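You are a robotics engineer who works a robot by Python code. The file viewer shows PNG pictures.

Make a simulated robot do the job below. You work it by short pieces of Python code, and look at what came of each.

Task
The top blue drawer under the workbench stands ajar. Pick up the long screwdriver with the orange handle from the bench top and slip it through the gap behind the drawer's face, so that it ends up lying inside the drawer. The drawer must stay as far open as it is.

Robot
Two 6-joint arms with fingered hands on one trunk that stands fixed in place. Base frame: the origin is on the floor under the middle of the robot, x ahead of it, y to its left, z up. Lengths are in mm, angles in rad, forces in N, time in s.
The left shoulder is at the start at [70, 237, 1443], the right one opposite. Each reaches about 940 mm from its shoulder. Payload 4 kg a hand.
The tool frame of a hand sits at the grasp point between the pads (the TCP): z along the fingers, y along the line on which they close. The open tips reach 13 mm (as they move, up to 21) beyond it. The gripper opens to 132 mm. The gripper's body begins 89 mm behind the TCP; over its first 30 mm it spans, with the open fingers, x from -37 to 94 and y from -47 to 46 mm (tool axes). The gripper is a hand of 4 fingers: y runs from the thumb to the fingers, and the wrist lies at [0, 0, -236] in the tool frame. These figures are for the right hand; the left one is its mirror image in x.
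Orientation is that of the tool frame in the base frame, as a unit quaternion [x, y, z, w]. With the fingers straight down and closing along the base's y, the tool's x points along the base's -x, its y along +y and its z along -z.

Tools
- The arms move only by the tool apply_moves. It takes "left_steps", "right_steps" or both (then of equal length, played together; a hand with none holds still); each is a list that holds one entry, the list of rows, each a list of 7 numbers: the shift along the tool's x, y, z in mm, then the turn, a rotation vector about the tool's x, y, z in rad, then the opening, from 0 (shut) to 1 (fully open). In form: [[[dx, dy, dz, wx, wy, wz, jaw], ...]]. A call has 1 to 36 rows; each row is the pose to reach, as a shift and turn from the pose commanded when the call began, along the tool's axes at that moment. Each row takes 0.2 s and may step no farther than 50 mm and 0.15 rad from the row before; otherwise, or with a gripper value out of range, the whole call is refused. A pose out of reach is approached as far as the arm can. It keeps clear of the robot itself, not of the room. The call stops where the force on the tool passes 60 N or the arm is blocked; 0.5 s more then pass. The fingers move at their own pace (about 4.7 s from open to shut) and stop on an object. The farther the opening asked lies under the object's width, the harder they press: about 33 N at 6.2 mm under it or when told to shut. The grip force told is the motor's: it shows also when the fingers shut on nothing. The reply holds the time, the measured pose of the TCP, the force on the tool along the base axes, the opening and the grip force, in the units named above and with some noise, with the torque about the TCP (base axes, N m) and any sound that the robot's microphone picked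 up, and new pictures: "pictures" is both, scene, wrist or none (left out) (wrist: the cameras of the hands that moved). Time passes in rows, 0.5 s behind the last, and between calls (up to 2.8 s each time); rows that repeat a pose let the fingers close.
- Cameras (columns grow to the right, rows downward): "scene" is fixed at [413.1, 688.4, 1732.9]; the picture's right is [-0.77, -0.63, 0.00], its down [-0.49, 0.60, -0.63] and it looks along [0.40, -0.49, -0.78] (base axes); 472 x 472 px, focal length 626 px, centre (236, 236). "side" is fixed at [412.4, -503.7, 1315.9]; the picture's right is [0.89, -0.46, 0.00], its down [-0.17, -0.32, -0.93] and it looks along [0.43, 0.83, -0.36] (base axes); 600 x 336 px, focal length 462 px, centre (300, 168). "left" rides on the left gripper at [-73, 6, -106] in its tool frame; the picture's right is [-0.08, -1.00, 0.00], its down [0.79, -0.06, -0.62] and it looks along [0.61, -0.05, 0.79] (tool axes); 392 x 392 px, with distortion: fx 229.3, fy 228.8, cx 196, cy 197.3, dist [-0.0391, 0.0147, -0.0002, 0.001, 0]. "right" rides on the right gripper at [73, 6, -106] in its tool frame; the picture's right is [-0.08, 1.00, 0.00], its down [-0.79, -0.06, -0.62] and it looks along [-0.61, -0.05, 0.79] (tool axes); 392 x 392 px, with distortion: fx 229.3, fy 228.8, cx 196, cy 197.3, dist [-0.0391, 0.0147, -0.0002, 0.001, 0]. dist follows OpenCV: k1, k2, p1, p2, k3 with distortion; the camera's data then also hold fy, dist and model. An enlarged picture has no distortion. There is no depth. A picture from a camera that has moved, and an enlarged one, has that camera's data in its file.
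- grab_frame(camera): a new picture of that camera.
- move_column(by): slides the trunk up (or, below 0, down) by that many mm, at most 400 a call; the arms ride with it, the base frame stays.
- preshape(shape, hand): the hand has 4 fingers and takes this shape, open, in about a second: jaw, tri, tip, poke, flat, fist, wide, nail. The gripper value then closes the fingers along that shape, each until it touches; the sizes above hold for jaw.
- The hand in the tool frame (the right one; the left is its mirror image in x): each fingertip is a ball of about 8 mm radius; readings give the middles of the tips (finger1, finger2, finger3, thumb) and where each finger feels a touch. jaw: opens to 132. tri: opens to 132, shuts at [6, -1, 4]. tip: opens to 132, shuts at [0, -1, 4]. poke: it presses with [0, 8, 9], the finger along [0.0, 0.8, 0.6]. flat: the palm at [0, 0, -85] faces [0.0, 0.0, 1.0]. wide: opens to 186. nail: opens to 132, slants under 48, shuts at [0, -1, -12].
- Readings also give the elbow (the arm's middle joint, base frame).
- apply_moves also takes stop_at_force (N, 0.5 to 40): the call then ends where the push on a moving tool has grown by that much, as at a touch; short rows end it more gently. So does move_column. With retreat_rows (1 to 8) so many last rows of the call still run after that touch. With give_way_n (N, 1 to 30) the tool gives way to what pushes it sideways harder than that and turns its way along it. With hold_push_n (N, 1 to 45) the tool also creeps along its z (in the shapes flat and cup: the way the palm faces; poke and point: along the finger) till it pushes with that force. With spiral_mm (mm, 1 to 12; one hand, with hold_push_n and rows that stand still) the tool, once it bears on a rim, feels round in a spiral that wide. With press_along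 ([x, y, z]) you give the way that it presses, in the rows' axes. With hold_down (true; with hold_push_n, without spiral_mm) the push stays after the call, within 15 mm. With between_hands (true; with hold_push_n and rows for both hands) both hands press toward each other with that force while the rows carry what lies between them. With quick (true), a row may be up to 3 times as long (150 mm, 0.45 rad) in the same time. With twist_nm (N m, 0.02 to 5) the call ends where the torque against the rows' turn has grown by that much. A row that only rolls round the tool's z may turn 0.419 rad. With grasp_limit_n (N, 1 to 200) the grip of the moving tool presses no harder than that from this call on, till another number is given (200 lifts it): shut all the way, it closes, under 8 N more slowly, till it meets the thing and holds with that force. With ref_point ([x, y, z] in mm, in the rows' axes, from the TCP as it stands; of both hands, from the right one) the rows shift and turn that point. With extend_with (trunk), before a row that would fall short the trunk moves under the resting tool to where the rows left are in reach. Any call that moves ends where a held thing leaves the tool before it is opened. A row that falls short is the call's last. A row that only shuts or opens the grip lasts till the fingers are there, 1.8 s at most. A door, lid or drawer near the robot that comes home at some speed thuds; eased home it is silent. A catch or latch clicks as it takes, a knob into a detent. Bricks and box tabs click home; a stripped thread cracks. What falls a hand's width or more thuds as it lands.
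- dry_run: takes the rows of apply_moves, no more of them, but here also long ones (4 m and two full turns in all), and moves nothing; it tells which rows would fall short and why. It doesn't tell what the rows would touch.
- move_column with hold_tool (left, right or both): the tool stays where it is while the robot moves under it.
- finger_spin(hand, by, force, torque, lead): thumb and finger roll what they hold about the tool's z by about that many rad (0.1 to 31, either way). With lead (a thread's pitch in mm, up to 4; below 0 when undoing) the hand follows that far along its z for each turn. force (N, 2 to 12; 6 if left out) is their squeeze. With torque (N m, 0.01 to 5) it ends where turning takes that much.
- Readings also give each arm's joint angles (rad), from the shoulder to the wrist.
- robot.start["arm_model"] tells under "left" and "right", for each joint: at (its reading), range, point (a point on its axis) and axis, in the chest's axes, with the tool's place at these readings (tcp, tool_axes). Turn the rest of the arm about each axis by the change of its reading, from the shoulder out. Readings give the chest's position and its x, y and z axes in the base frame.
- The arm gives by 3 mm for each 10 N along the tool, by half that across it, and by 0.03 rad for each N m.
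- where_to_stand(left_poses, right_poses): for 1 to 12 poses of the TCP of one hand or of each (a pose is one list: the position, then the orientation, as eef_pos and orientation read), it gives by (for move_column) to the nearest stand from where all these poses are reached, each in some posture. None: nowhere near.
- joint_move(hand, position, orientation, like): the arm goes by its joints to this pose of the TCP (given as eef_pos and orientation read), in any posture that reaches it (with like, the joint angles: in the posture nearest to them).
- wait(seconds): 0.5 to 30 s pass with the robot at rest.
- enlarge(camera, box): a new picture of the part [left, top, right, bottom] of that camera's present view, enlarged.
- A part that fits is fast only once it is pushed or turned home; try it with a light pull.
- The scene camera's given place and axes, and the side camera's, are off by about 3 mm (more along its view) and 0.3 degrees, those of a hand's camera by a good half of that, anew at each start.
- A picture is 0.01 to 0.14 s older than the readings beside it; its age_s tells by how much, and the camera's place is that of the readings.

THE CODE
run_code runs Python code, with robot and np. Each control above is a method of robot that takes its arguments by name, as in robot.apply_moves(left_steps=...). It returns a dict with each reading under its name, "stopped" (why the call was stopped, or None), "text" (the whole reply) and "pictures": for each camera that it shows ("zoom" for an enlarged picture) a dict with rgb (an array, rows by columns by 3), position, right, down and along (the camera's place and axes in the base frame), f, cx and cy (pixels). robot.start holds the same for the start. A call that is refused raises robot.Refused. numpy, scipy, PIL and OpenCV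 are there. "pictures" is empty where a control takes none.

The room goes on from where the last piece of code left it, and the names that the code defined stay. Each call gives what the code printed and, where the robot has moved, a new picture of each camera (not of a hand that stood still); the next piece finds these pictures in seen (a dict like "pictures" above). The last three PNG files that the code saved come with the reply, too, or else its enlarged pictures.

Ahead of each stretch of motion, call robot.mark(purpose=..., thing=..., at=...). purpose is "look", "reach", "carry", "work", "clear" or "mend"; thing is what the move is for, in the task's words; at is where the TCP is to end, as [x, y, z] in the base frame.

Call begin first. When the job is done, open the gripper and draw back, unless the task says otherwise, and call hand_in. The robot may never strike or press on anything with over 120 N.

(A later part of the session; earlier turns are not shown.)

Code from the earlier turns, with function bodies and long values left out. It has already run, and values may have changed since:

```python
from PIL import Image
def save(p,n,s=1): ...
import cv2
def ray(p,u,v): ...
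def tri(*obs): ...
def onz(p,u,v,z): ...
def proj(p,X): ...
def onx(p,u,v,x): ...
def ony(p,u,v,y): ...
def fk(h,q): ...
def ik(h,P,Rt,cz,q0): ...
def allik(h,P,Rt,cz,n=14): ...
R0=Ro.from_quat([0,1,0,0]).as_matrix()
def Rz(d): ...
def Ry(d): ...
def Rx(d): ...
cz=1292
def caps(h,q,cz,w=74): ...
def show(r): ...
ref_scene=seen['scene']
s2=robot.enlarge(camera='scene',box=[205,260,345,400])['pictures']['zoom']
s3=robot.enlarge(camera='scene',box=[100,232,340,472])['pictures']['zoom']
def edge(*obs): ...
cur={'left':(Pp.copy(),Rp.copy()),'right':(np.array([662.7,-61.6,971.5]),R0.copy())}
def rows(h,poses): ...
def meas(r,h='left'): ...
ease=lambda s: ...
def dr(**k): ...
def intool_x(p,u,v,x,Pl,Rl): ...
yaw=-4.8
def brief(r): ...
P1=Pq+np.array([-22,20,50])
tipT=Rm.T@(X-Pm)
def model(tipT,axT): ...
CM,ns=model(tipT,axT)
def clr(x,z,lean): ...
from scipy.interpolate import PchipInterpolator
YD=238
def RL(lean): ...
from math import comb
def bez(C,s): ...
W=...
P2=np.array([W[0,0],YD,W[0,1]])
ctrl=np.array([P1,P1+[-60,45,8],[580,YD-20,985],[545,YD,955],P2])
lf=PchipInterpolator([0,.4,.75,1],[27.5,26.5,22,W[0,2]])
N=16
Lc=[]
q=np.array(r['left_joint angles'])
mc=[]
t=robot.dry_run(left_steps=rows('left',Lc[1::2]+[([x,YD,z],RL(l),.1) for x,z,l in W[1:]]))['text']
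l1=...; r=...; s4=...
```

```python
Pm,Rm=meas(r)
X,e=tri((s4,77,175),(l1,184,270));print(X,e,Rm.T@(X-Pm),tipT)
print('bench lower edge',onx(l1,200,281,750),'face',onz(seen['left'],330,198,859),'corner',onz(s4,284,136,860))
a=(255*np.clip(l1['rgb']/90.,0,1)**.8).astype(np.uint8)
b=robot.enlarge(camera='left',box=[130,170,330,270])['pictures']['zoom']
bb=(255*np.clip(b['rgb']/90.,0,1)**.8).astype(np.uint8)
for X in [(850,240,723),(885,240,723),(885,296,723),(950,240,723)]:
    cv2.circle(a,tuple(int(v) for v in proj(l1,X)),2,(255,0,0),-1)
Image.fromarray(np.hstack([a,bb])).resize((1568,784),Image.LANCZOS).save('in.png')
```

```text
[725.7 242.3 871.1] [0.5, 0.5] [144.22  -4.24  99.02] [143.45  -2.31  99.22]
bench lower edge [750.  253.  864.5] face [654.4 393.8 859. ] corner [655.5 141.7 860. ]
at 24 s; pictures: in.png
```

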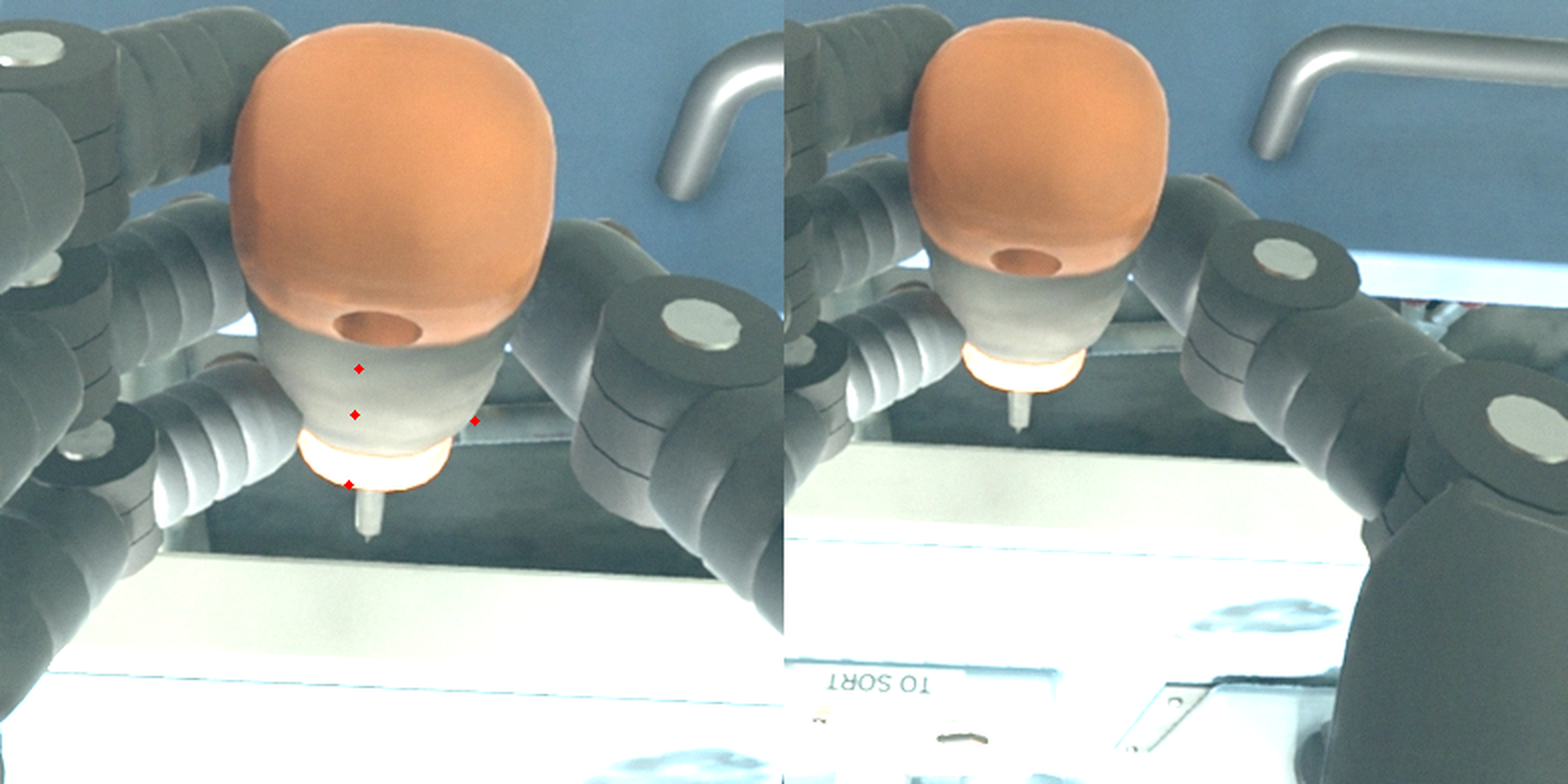

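```python
acc=[]
for i in range(4):
    b=robot.enlarge(camera='left',box=[190,180,255,245])['pictures']['zoom'];acc.append(b['rgb'].astype(float))
acc2=[]
for i in range(4):
    c=robot.enlarge(camera='left',box=[130,175,195,240])['pictures']['zoom'];acc2.append(c['rgb'].astype(float))
f=lambda A:(255*np.clip((np.mean(A,0)-12)/60.,0,1)**.8).astype(np.uint8)
Image.fromarray(np.hstack([f(acc2),f(acc)])).resize((1568,784),Image.LANCZOS).save('in.png')
```

```text
at 24 s; pictures: in.png
```

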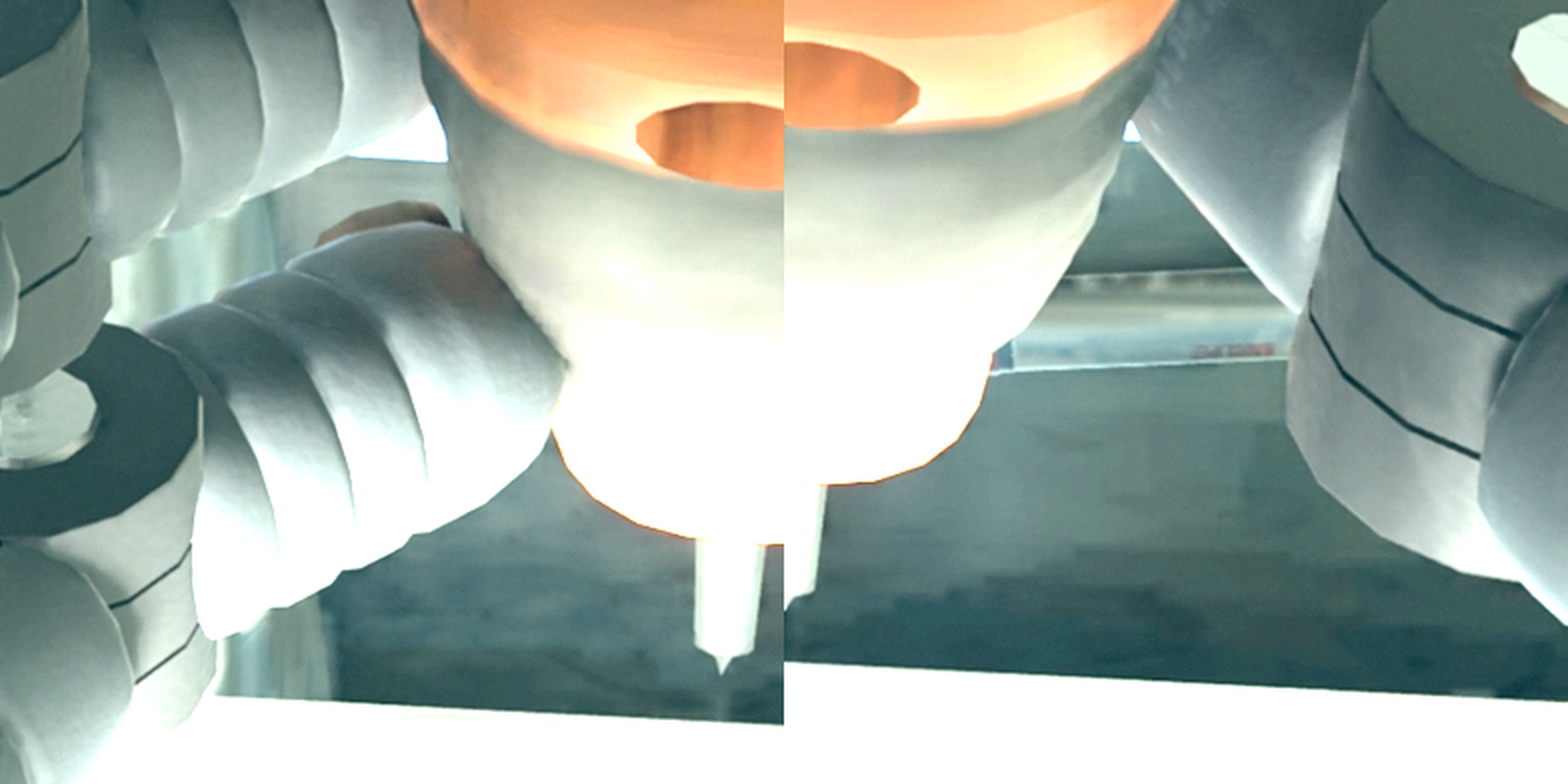

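```python
print('marker',onz(b,(1010-784)/2,165,730),onz(b,(1290-784)/2,156,730))
L=[([x+1,YD,z],RL(l),.1) for x,z,l in W[1:10]]
r=robot.apply_moves(left_steps=rows('left',L));brief(r);cur['left']=(np.array(L[-1][0]),L[-1][1])
acc=[]
for i in range(4):
    b=robot.enlarge(camera='left',box=[135,180,255,270])['pictures']['zoom'];acc.append(b['rgb'].astype(float))
f=lambda A,g=70:(255*np.clip((np.mean(A,0)-10)/g,0,1)**.8).astype(np.uint8)
a=f(acc)
for X in [(880,y,723) for y in (180,210,240,270)]: cv2.circle(a,tuple(int(v) for v in proj(b,X)),1,(255,255,0),-1)
Image.fromarray(a).resize((1176,1176),Image.LANCZOS).save('in.png')
save(robot.enlarge(camera='scene',box=[205,230,365,390])['pictures']['zoom'],'sc.png')
```

```text
marker [880.5 287.6 730. ] [869.3 337.3 730. ]
{'stopped': None, 'time_s': 26.2, 'left_eef_pos': [651.9, 240.4, 908.5], 'left_orientation': [1.0, 0.0, 0.016, 0.0], 'left_wrist_force': [-0.1, -1.0, -0.7], 'left_ft_torque': [-0.02, 0.04, -0.02], 'left_width': 23.4, 'left_grasp_force': 20.2, 'left_shape': 'jaw', 'left_fingertips': [[-23.0, 17.8, 4.9], [0.2, 20.7, 6.2], [23.2, 17.0, 5.9], [0.0, -21.6, 2.8]], 'left_touch': [[-23.3, 12.7, 4.0], [-0.2, 15.8, 4.8], [21.5, 12.3, 6.5], [0.2, -15.8, 4.0]], 'left_joint angles': [0.681, 0.005, 0.0, 1.316, 0.003, -1.963, -1.573]}
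at 26 s; pictures: scene, left, side, in.png, sc.png
```

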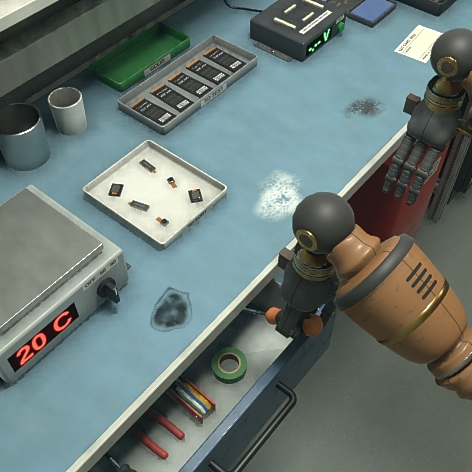

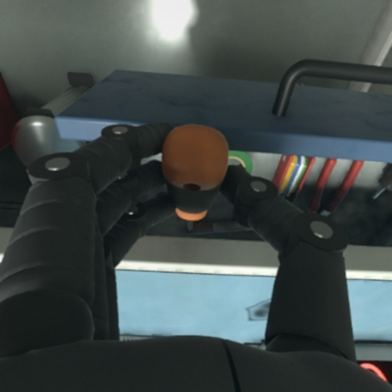

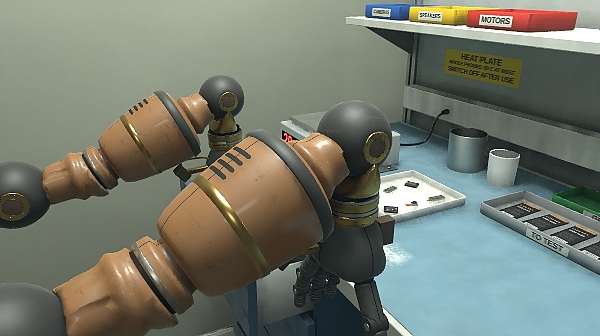

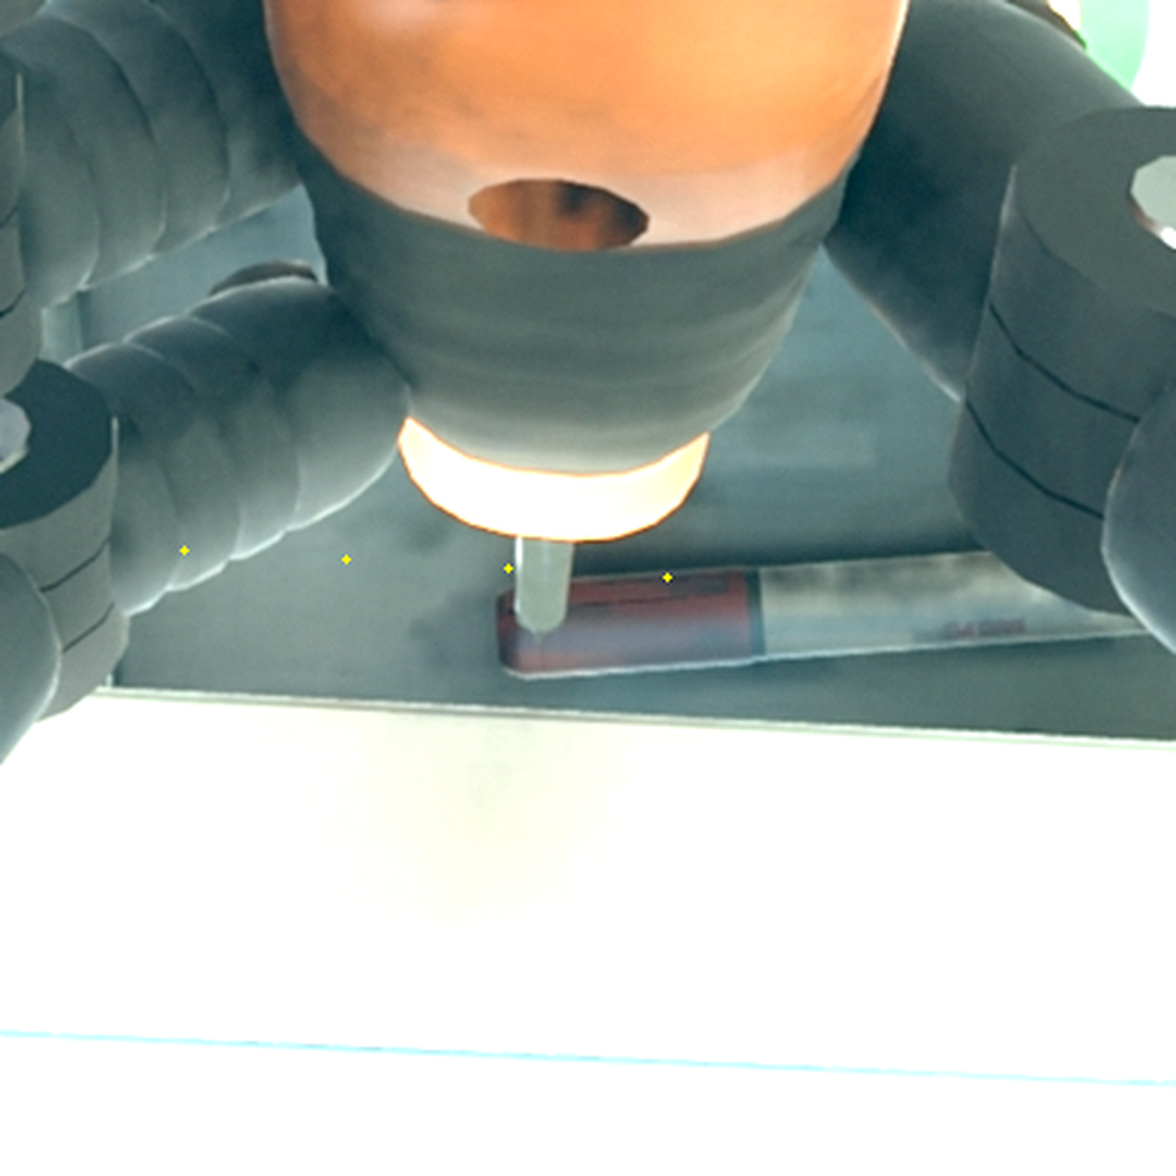

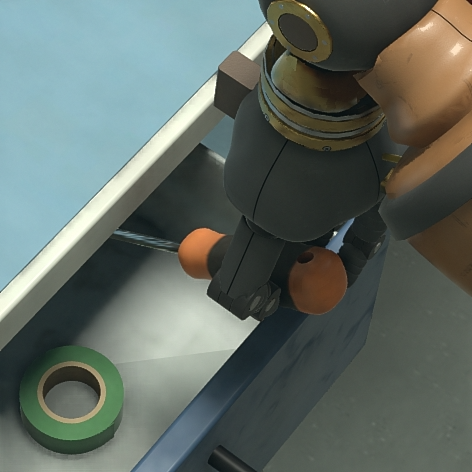

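```python
tipT=np.array([143.8,-3.2,99.1]);axT=tipT-np.array([0,0,5.]);axT/=np.linalg.norm(axT)
def model3(op=0,sd=True):
    C=[]
    if sd:
        for x,z,rad in model(tipT,axT)[0][:ns]: C.append((x,x*tipT[1]/tipT[0],z,rad))
    def chain(x,pts):
        for (a,b) in zip(pts[:-1],pts[1:]):
            for s in np.linspace(0,1,8): C.append((x,*(np.array(a)*(1-s)+np.array(b)*s)))
    for x in(-23,0,23): chain(x,[(34,-93,12),(47.5+.55*op,-42,12),(37.5+.8*op,-5.4,10),(19+op,5,9)])
    chain(0,[(-34,-93,13),(-48.5-.55*op,-43,13),(-30-.8*op,-14,11),(-21.6-op,2.8,10)])
    for x in np.linspace(-33,33,7):
        for y in np.linspace(-39,39,7):
            for z in (-92,-100,-110): C.append((x,y,z,7))
    for y in(-8,8): C+=[(53,y,-108,4),(45,y,-108,4),(-83,6+y,-117,14),(-60,6+y,-117,5),(-48,6+y,-117,5)]
    return np.array(C,float)
B3={'face':(640,658,142,640,700,860),'bench':(750,1400,-700,700,865,900),'wall':(658,1100,159,165,715,839),'marker':(872,898,239,380,723,739),'tape':(719,781,265,327,723,743),'floor':(600,1200,0,700,600,723)}
def clr3(P,R,C):
    X=np.array(P)+C[:,:3]@R.T;o={}
    for k,b in B3.items():
        b=np.array(b).reshape(3,2);d=np.maximum(b[:,0]-X,X-b[:,1])
        o[k]=round(float((np.linalg.norm(np.maximum(d,0),axis=1)+np.minimum(d.max(1),0)-C[:,3]).min()),1)
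    return o
C3=model3();C3o=model3(7,False)
def RR(l,u): return Rz(-4*u)@Rx(-5*u)@RL(l)
D=[(660,905,0,0),(669,898.5,-1.4,0),(679,891,-2,0),(689,884.5,-2,0),(697,878.5,-1.5,.05),(702,869,0,.15),(704,858,2.2,.3),(706,848,4,.45),(708,838,5.6,.6),(710,828,7.2,.75),(712,819,8.6,.88),(714,811,9.8,.97),(715.5,805,10.5,1),(716,800,10.5,1),(716,795,10.5,1),(716,792,10.5,1)]
for x,z,l,u in D:
    P=np.array([x,YD-2*u,z]);R=RR(l,u);print(P,clr3(P,R,C3),(P+R@tipT).round(),clr3(P,R,C3o)['wall'])
```

```text
[660 238 905] {'face': 16.6, 'bench': 16.8, 'wall': 65.0, 'marker': 98.7, 'tape': 69.5, 'floor': 83.3} [804. 241. 806.] 67.0
[669.  238.  898.5] {'face': 15.3, 'bench': 17.3, 'wall': 62.7, 'marker': 87.2, 'tape': 62.8, 'floor': 73.4} [810. 241. 796.] 60.8
[679 238 891] {'face': 15.5, 'bench': 11.5, 'wall': 56.8, 'marker': 74.5, 'tape': 59.5, 'floor': 64.5} [819. 241. 787.] 54.0
[689.  238.  884.5] {'face': 12.8, 'bench': 9.6, 'wall': 51.4, 'marker': 62.8, 'tape': 60.0, 'floor': 58.0} [829. 241. 780.] 48.3
[697.  237.9 878.5] {'face': 12.2, 'bench': 9.1, 'wall': 46.8, 'marker': 53.0, 'tape': 61.3, 'floor': 53.2} [838. 240. 776.] 43.5
[702.  237.7 869. ] {'face': 12.2, 'bench': 11.1, 'wall': 40.2, 'marker': 43.6, 'tape': 60.8, 'floor': 47.2} [846. 238. 770.] 36.5
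[704.  237.4 858. ] {'face': 11.3, 'bench': 13.7, 'wall': 33.2, 'marker': 35.8, 'tape': 58.9, 'floor': 41.6} [851. 235. 764.] 28.8
[706.  237.1 848. ] {'face': 12.5, 'bench': 12.8, 'wall': 28.3, 'marker': 29.1, 'tape': 56.5, 'floor': 36.1} [856. 232. 759.] 23.2
[708.  236.8 838. ] {'face': 12.0, 'bench': 12.1, 'wall': 24.9, 'marker': 23.0, 'tape': 53.5, 'floor': 30.2} [861. 229. 753.] 19.6
[710.  236.5 828. ] {'face': 11.1, 'bench': 11.9, 'wall': 22.5, 'marker': 18.1, 'tape': 48.2, 'floor': 24.3} [865. 226. 748.] 17.4
[712.   236.24 819.  ] {'face': 10.3, 'bench': 11.9, 'wall': 20.4, 'marker': 15.2, 'tape': 42.5, 'floor': 19.0} [869. 224. 742.] 15.8
[714.   236.06 811.  ] {'face': 10.1, 'bench': 9.4, 'wall': 18.7, 'marker': 14.1, 'tape': 37.6, 'floor': 14.2} [872. 222. 738.] 14.3
[715.5 236.  805. ] {'face': 9.9, 'bench': 8.6, 'wall': 17.5, 'marker': 13.8, 'tape': 33.9, 'floor': 10.1} [874. 222. 734.] 13.4
[716 236 800] {'face': 9.4, 'bench': 8.1, 'wall': 16.4, 'marker': 13.7, 'tape': 30.6, 'floor': 5.1} [875. 222. 729.] 12.5
[716 236 795] {'face': 8.5, 'bench': 5.7, 'wall': 15.3, 'marker': 13.7, 'tape': 27.6, 'floor': 0.1} [875. 222. 724.] 11.6
[716 236 792] {'face': 8.2, 'bench': 2.7, 'wall': 14.8, 'marker': 13.7, 'tape': 26.0, 'floor': -2.9} [875. 222. 721.] 11.1
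at 26 s; pictures: none, as the robot has not moved
```

```python
L=[(np.array([x,YD-3*u,z]),RR(l,u),.1) for x,z,l,u in D[:-1]]
dr(left_steps=rows('left',L))
robot.mark(purpose='carry',thing='long screwdriver with the orange handle',at=L[-1][0].tolist())
r=robot.apply_moves(left_steps=rows('left',L),stop_at_force=2.5);show(r)
cur['left']=(L[-1][0].copy(),L[-1][1]) if r['stopped'] is None else meas(r)
acc=[]
for i in range(3):
    b=robot.enlarge(camera='left',box=[125,150,275,270])['pictures']['zoom'];acc.append(b['rgb'].astype(float))
Image.fromarray(f(acc,90)).resize((784,784),Image.LANCZOS).save('in.png')
save(robot.enlarge(camera='scene',box=[205,230,365,390])['pictures']['zoom'],'sc.png')
```

```text
every row is in reach
time_s: 32.9
left_eef_pos: [715.5, 236.8, 797.1]
left_orientation: [0.994, -0.031, 0.091, 0.044]
left_wrist_force: [0.5, -0.4, 0.3]
left_ft_torque: [0.01, 0.07, 0.01]
left_width: 23.4
left_grasp_force: 19.2
left_shape: jaw
left_fingertips: [[-23.0, 17.8, 4.9], [0.2, 20.7, 6.2], [23.2, 17.0, 5.9], [0.0, -21.6, 2.8]]
left_touch: [[-22.0, 12.5, 4.9], [-0.1, 16.0, 4.4], [20.9, 11.6, 7.1], [0.2, -15.7, 3.8]]
left_joint angles: [0.721, 0.037, 0.0, 0.897, 0.126, -1.44, -1.66]
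left_elbow: [330.3, 249.7, 1045.2]
right_eef_pos: [664.3, -132.5, 939.7]
right_orientation: [0.0, 1.0, 0.0, 0.0]
right_wrist_force: [1.1, 0.1, -0.5]
right_ft_torque: [0.0, -0.03, 0.0]
right_width: 132.1
right_grasp_force: 0.0
right_shape: jaw
right_fingertips: [[22.4, 74.8, 4.7], [0.5, 74.2, 5.3], [-22.9, 74.4, 5.2], [0.0, -74.7, 3.9]]
right_joint angles: [0.782, -0.206, 0.0, 1.203, -0.159, -1.991, -1.491]
right_elbow: [340.7, -162.7, 1067.1]
left joints allow a turn about the tool's z of: [1.222, -4.538]
trunk travel left (down, up): [-775.0, 165.0]
chest position: [1.3, 0.9, 1291.5]
chest axes: [[1.0, 0.0, -0.0005], [0.0, 1.0, -0.0001], [0.0005, 0.0001, 1.0]]
at 33 s; pictures: scene, left, side, in.png, sc.png
```

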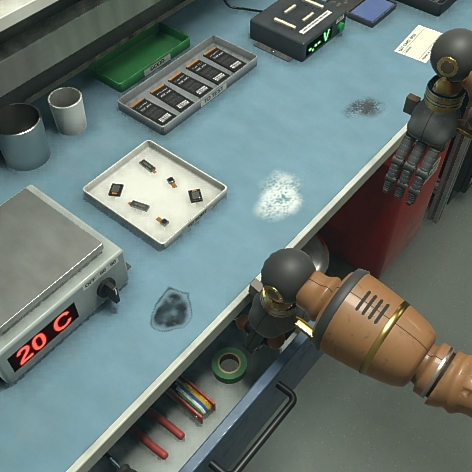

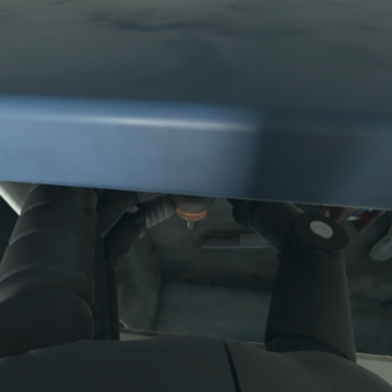

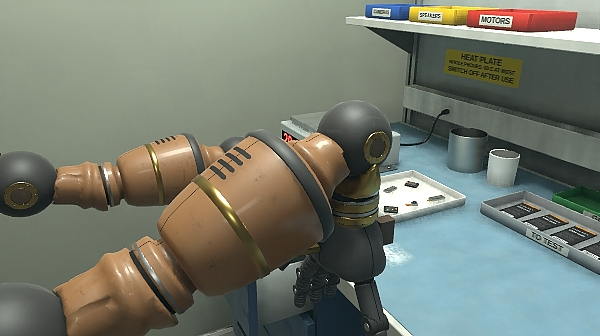

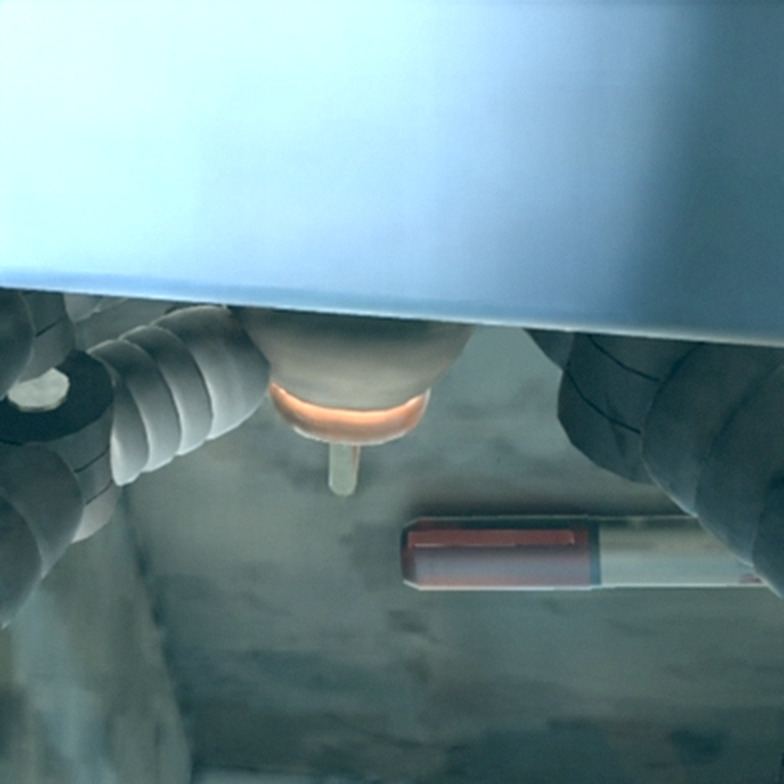

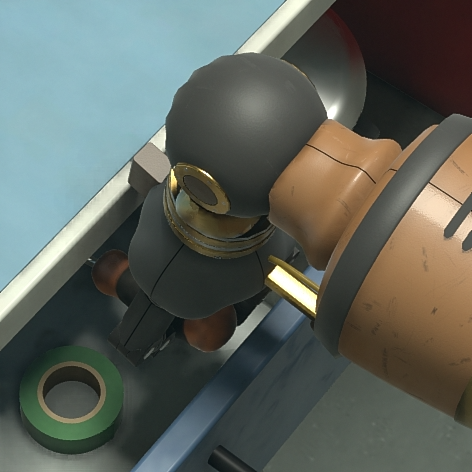

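```python
Pf,Rf=cur['left'];print(clr3(Pf,Rf,model3(12,False)))
robot.mark(purpose='clear',thing='long screwdriver with the orange handle',at=[660,238,1000])
r=robot.apply_moves(left_steps=rows('left',[(Pf,Rf,46/132)]));show(r)
save(robot.enlarge(camera='scene',box=[205,230,365,390])['pictures']['zoom'],'sc.png')
```

```text
{'face': 8.4, 'bench': 5.7, 'wall': 7.9, 'marker': 142.1, 'tape': 36.3, 'floor': 56.3}
time_s: 34.1
left_eef_pos: [715.6, 237.1, 796.5]
left_orientation: [0.994, -0.031, 0.092, 0.044]
left_wrist_force: [0.5, 0.0, -0.2]
left_mean force: [-0.26, -0.01, -0.51]
left_ft_torque: [0.03, 0.0, 0.02]
left_width: 45.3
left_grasp_force: 0.0
left_shape: jaw
left_fingertips: [[-23.3, 30.4, 5.0], [0.3, 31.1, 4.5], [23.5, 30.9, 5.3], [0.0, -32.9, 4.1]]
left_joint angles: [0.719, 0.038, 0.0, 0.899, 0.127, -1.44, -1.66]
left_elbow: [331.0, 245.3, 1041.8]
right_eef_pos: [664.2, -132.6, 939.7]
right_orientation: [0.0, 1.0, 0.0, 0.0]
right_wrist_force: [0.3, -0.2, 0.5]
right_mean force: [0.15, -0.03, 0.07]
right_ft_torque: [0.03, 0.0, 0.03]
right_width: 132.1
right_grasp_force: 0.1
right_shape: jaw
right_fingertips: [[22.4, 74.8, 4.7], [0.5, 74.2, 5.3], [-22.9, 74.4, 5.2], [0.0, -74.7, 3.9]]
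right_joint angles: [0.782, -0.206, 0.0, 1.203, -0.159, -1.991, -1.491]
right_elbow: [340.7, -162.7, 1067.1]
left joints allow a turn about the tool's z of: [1.222, -4.538]
trunk travel left (down, up): [-775.0, 165.0]
chest position: [1.2, 0.7, 1291.5]
chest axes: [[1.0, 0.0, -0.0004], [0.0, 1.0, 0.0], [0.0004, 0.0, 1.0]]
at 34 s; pictures: scene, left, side, sc.png
```

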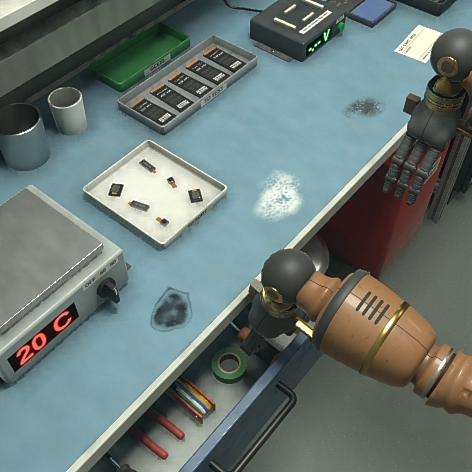

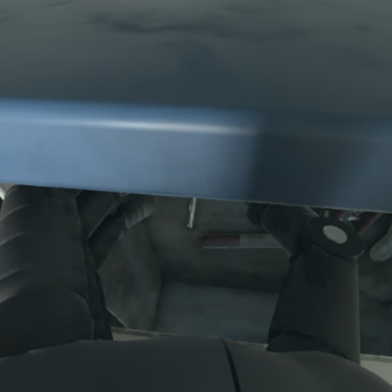

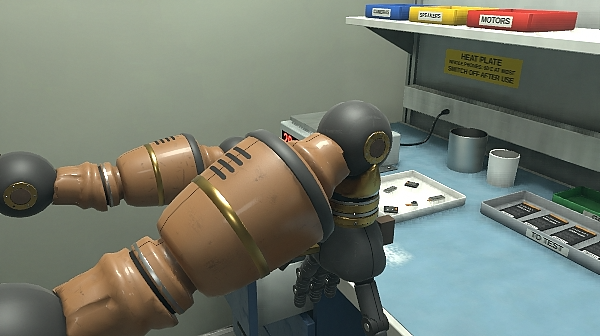

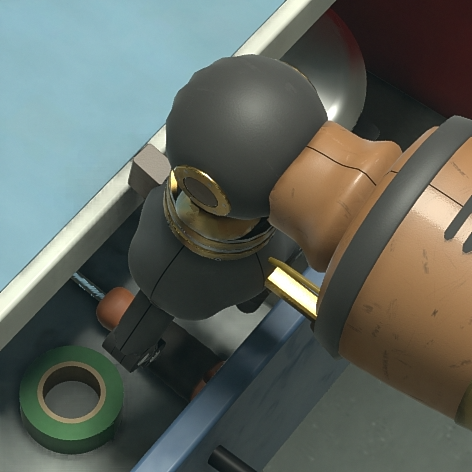

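```python
Co=model3(12,False);N=14;L=[];Pe=np.array([668,252,1020.])
for k in range(1,N+1):
    s=ease(k/N);P=bez(np.array([Pf,Pf+[-21,8,125],Pe]),s)
    j=46/132 if k<9 else 46/132+(1-46/132)*(k-8)/6
    L.append((P,Rf,j));print(P.round(),clr3(P,Rf,Co))
t=robot.dry_run(left_steps=rows('left',L))['text'];print(t.split('\n')[0])
if t.startswith('every row') and min(min(clr3(P,Rf,Co).values()) for P,_,_ in L)>6:
    robot.mark(purpose='clear',thing='long screwdriver with the orange handle',at=Pe.tolist())
    r=robot.apply_moves(left_steps=rows('left',L));brief(r);cur['left']=(Pe,Rf)
    e2=robot.enlarge(camera='scene',box=[205,260,345,400])['pictures']['zoom']
    e3=robot.enlarge(camera='scene',box=[100,232,340,472])['pictures']['zoom']
    Image.fromarray(np.vstack([np.hstack([s2['rgb'],e2['rgb']]),np.hstack([s3['rgb'],e3['rgb']])])).save('cmp.png')
```

```text
[715. 235. 799.] {'face': 8.4, 'bench': 8.7, 'wall': 8.6, 'marker': 144.0, 'tape': 40.0, 'floor': 60.0}
[714. 236. 809.] {'face': 8.2, 'bench': 10.5, 'wall': 10.7, 'marker': 149.7, 'tape': 50.2, 'floor': 70.1}
[711. 237. 824.] {'face': 8.1, 'bench': 14.2, 'wall': 14.0, 'marker': 159.3, 'tape': 65.7, 'floor': 85.5}
[707. 238. 844.] {'face': 9.3, 'bench': 15.0, 'wall': 19.8, 'marker': 172.6, 'tape': 85.3, 'floor': 104.9}
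[703. 240. 866.] {'face': 11.0, 'bench': 16.4, 'wall': 33.6, 'marker': 189.3, 'tape': 107.8, 'floor': 127.1}
[699. 241. 890.] {'face': 19.5, 'bench': 21.1, 'wall': 53.7, 'marker': 208.5, 'tape': 132.0, 'floor': 150.9}
[694. 243. 914.] {'face': 39.8, 'bench': 29.5, 'wall': 74.6, 'marker': 229.2, 'tape': 156.6, 'floor': 175.1}
[688. 245. 937.] {'face': 62.3, 'bench': 47.4, 'wall': 95.7, 'marker': 250.3, 'tape': 180.8, 'floor': 198.7}
[683. 247. 960.] {'face': 84.2, 'bench': 67.5, 'wall': 116.4, 'marker': 270.6, 'tape': 203.5, 'floor': 220.9}
[678. 248. 979.] {'face': 104.0, 'bench': 86.6, 'wall': 135.3, 'marker': 289.2, 'tape': 223.8, 'floor': 240.7}
[674. 250. 996.] {'face': 120.7, 'bench': 103.1, 'wall': 151.5, 'marker': 305.1, 'tape': 240.9, 'floor': 257.4}
[ 671.  251. 1009.] {'face': 133.5, 'bench': 116.0, 'wall': 164.1, 'marker': 317.5, 'tape': 254.1, 'floor': 270.2}
[ 669.  252. 1017.] {'face': 141.7, 'bench': 124.3, 'wall': 172.3, 'marker': 325.5, 'tape': 262.6, 'floor': 278.4}
[ 668.  252. 1020.] {'face': 144.6, 'bench': 127.2, 'wall': 175.2, 'marker': 328.4, 'tape': 265.6, 'floor': 281.3}
left hand would fall short: row 11, 12, 13, 14 (row 11: joint 5 at its end (1 is at the shoulder); short by 4.0 mm and 0.0 rad; the last pose is in reach with the trunk moved by 50.0 mm; with extend_with the robot looks for a place from which the rows are in reach)
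at 34 s; pictures: scene, side
```

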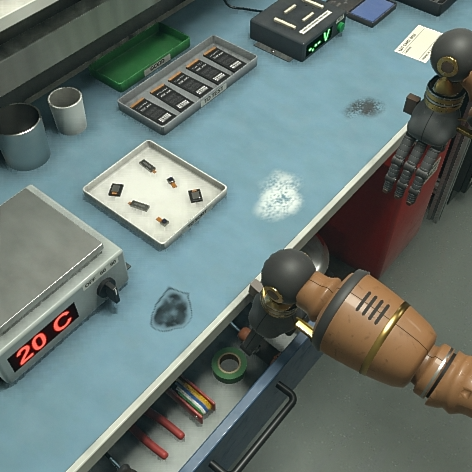

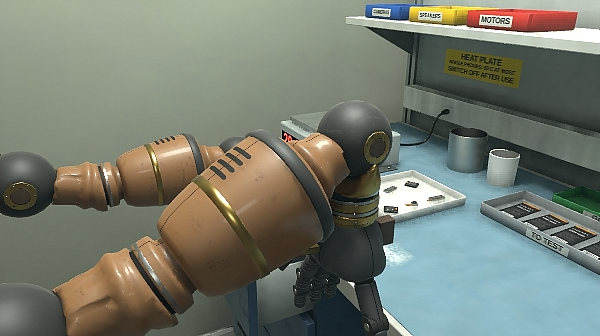

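```python
L=[];Pe=np.array([672,248,1015.])
for k in range(1,N+1):
    s=ease(k/N);P=bez(np.array([Pf,Pf+[-21,8,125],Pe]),s)
    j=46/132 if k<8 else 46/132+(1-46/132)*(k-7)/7
    R=RR(10.5+11*ease(max(0,(k-5)/9)),1)
    L.append((P,R,j))
mc=[min(clr3(P,R,Co).values()) for P,R,_ in L];print(mc)
t=robot.dry_run(left_steps=rows('left',L))['text'];print(t.split('\n')[0])
if t.startswith('every row') and min(mc)>6:
    robot.mark(purpose='clear',thing='long screwdriver with the orange handle',at=Pe.tolist())
    r=robot.apply_moves(left_steps=rows('left',L));brief(r);cur['left']=(Pe,L[-1][1])
    e2=robot.enlarge(camera='scene',box=[205,260,345,400])['pictures']['zoom']
    e3=robot.enlarge(camera='scene',box=[100,232,340,472])['pictures']['zoom']
    Image.fromarray(np.vstack([np.hstack([s2['rgb'],e2['rgb']]),np.hstack([s3['rgb'],e3['rgb']])])).save('cmp.png')
```

```text
[8.4, 8.2, 8.1, 9.4, 11.2, 19.2, 28.3, 45.9, 65.8, 84.8, 100.9, 112.4, 119.8, 122.5]
every row is in reach
{'stopped': None, 'time_s': 37.3, 'left_eef_pos': [670.8, 249.1, 1015.5], 'left_orientation': [0.982, -0.025, 0.182, 0.048], 'left_wrist_force': [-0.2, 0.3, 0.9], 'left_ft_torque': [-0.01, 0.0, 0.0], 'left_width': 131.1, 'left_grasp_force': 0.0, 'left_shape': 'jaw', 'left_fingertips': [[-23.3, 72.4, 4.8], [-0.5, 73.5, 4.9], [22.1, 73.6, 5.1], [-0.1, -74.2, 3.5]], 'left_joint angles': [0.658, 0.101, 0.0, 1.653, 0.216, -1.941, -1.555]}
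at 37 s; pictures: scene, left, side, cmp.png
```

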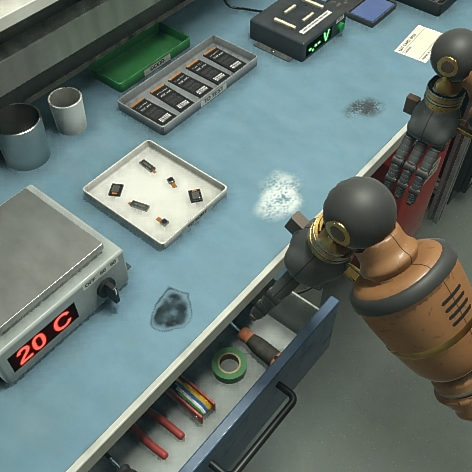

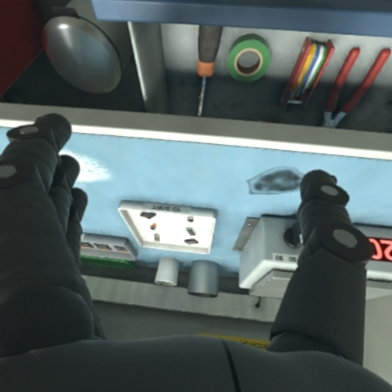

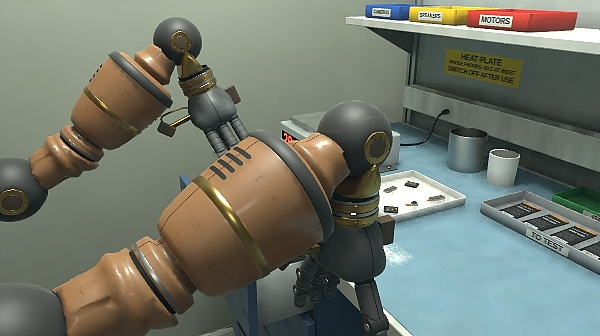

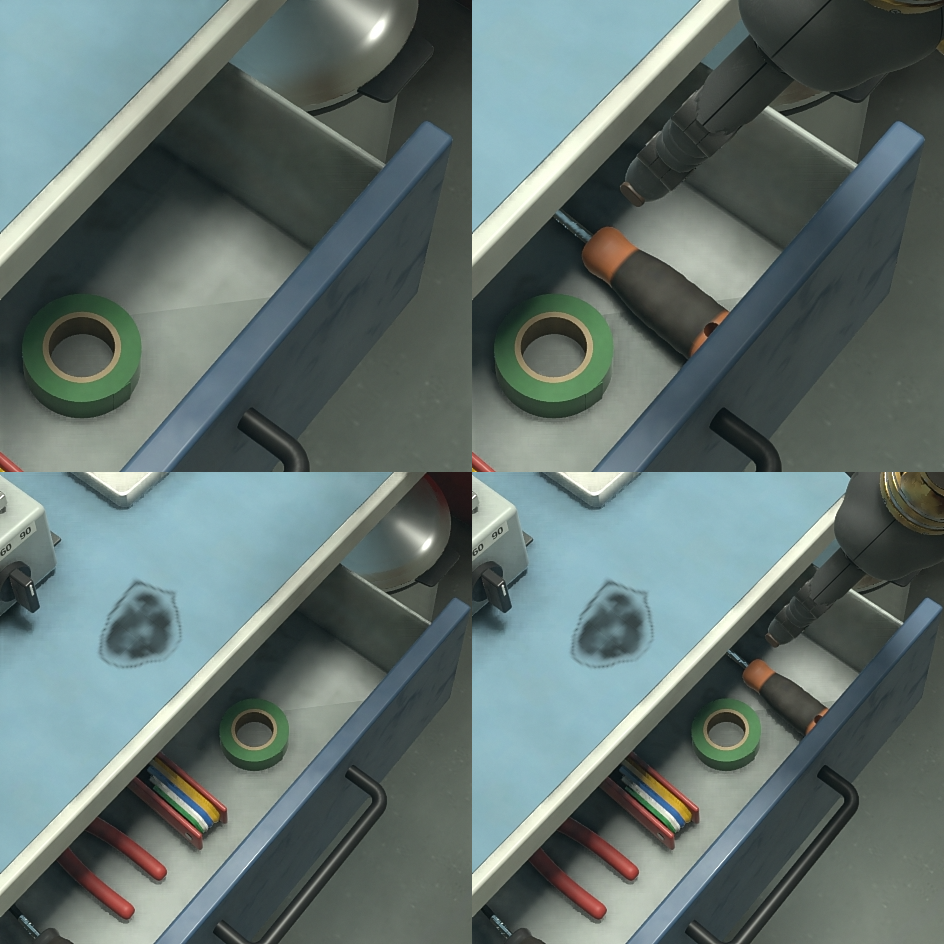

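Request:
hand_in()

```text
Handed in.
```

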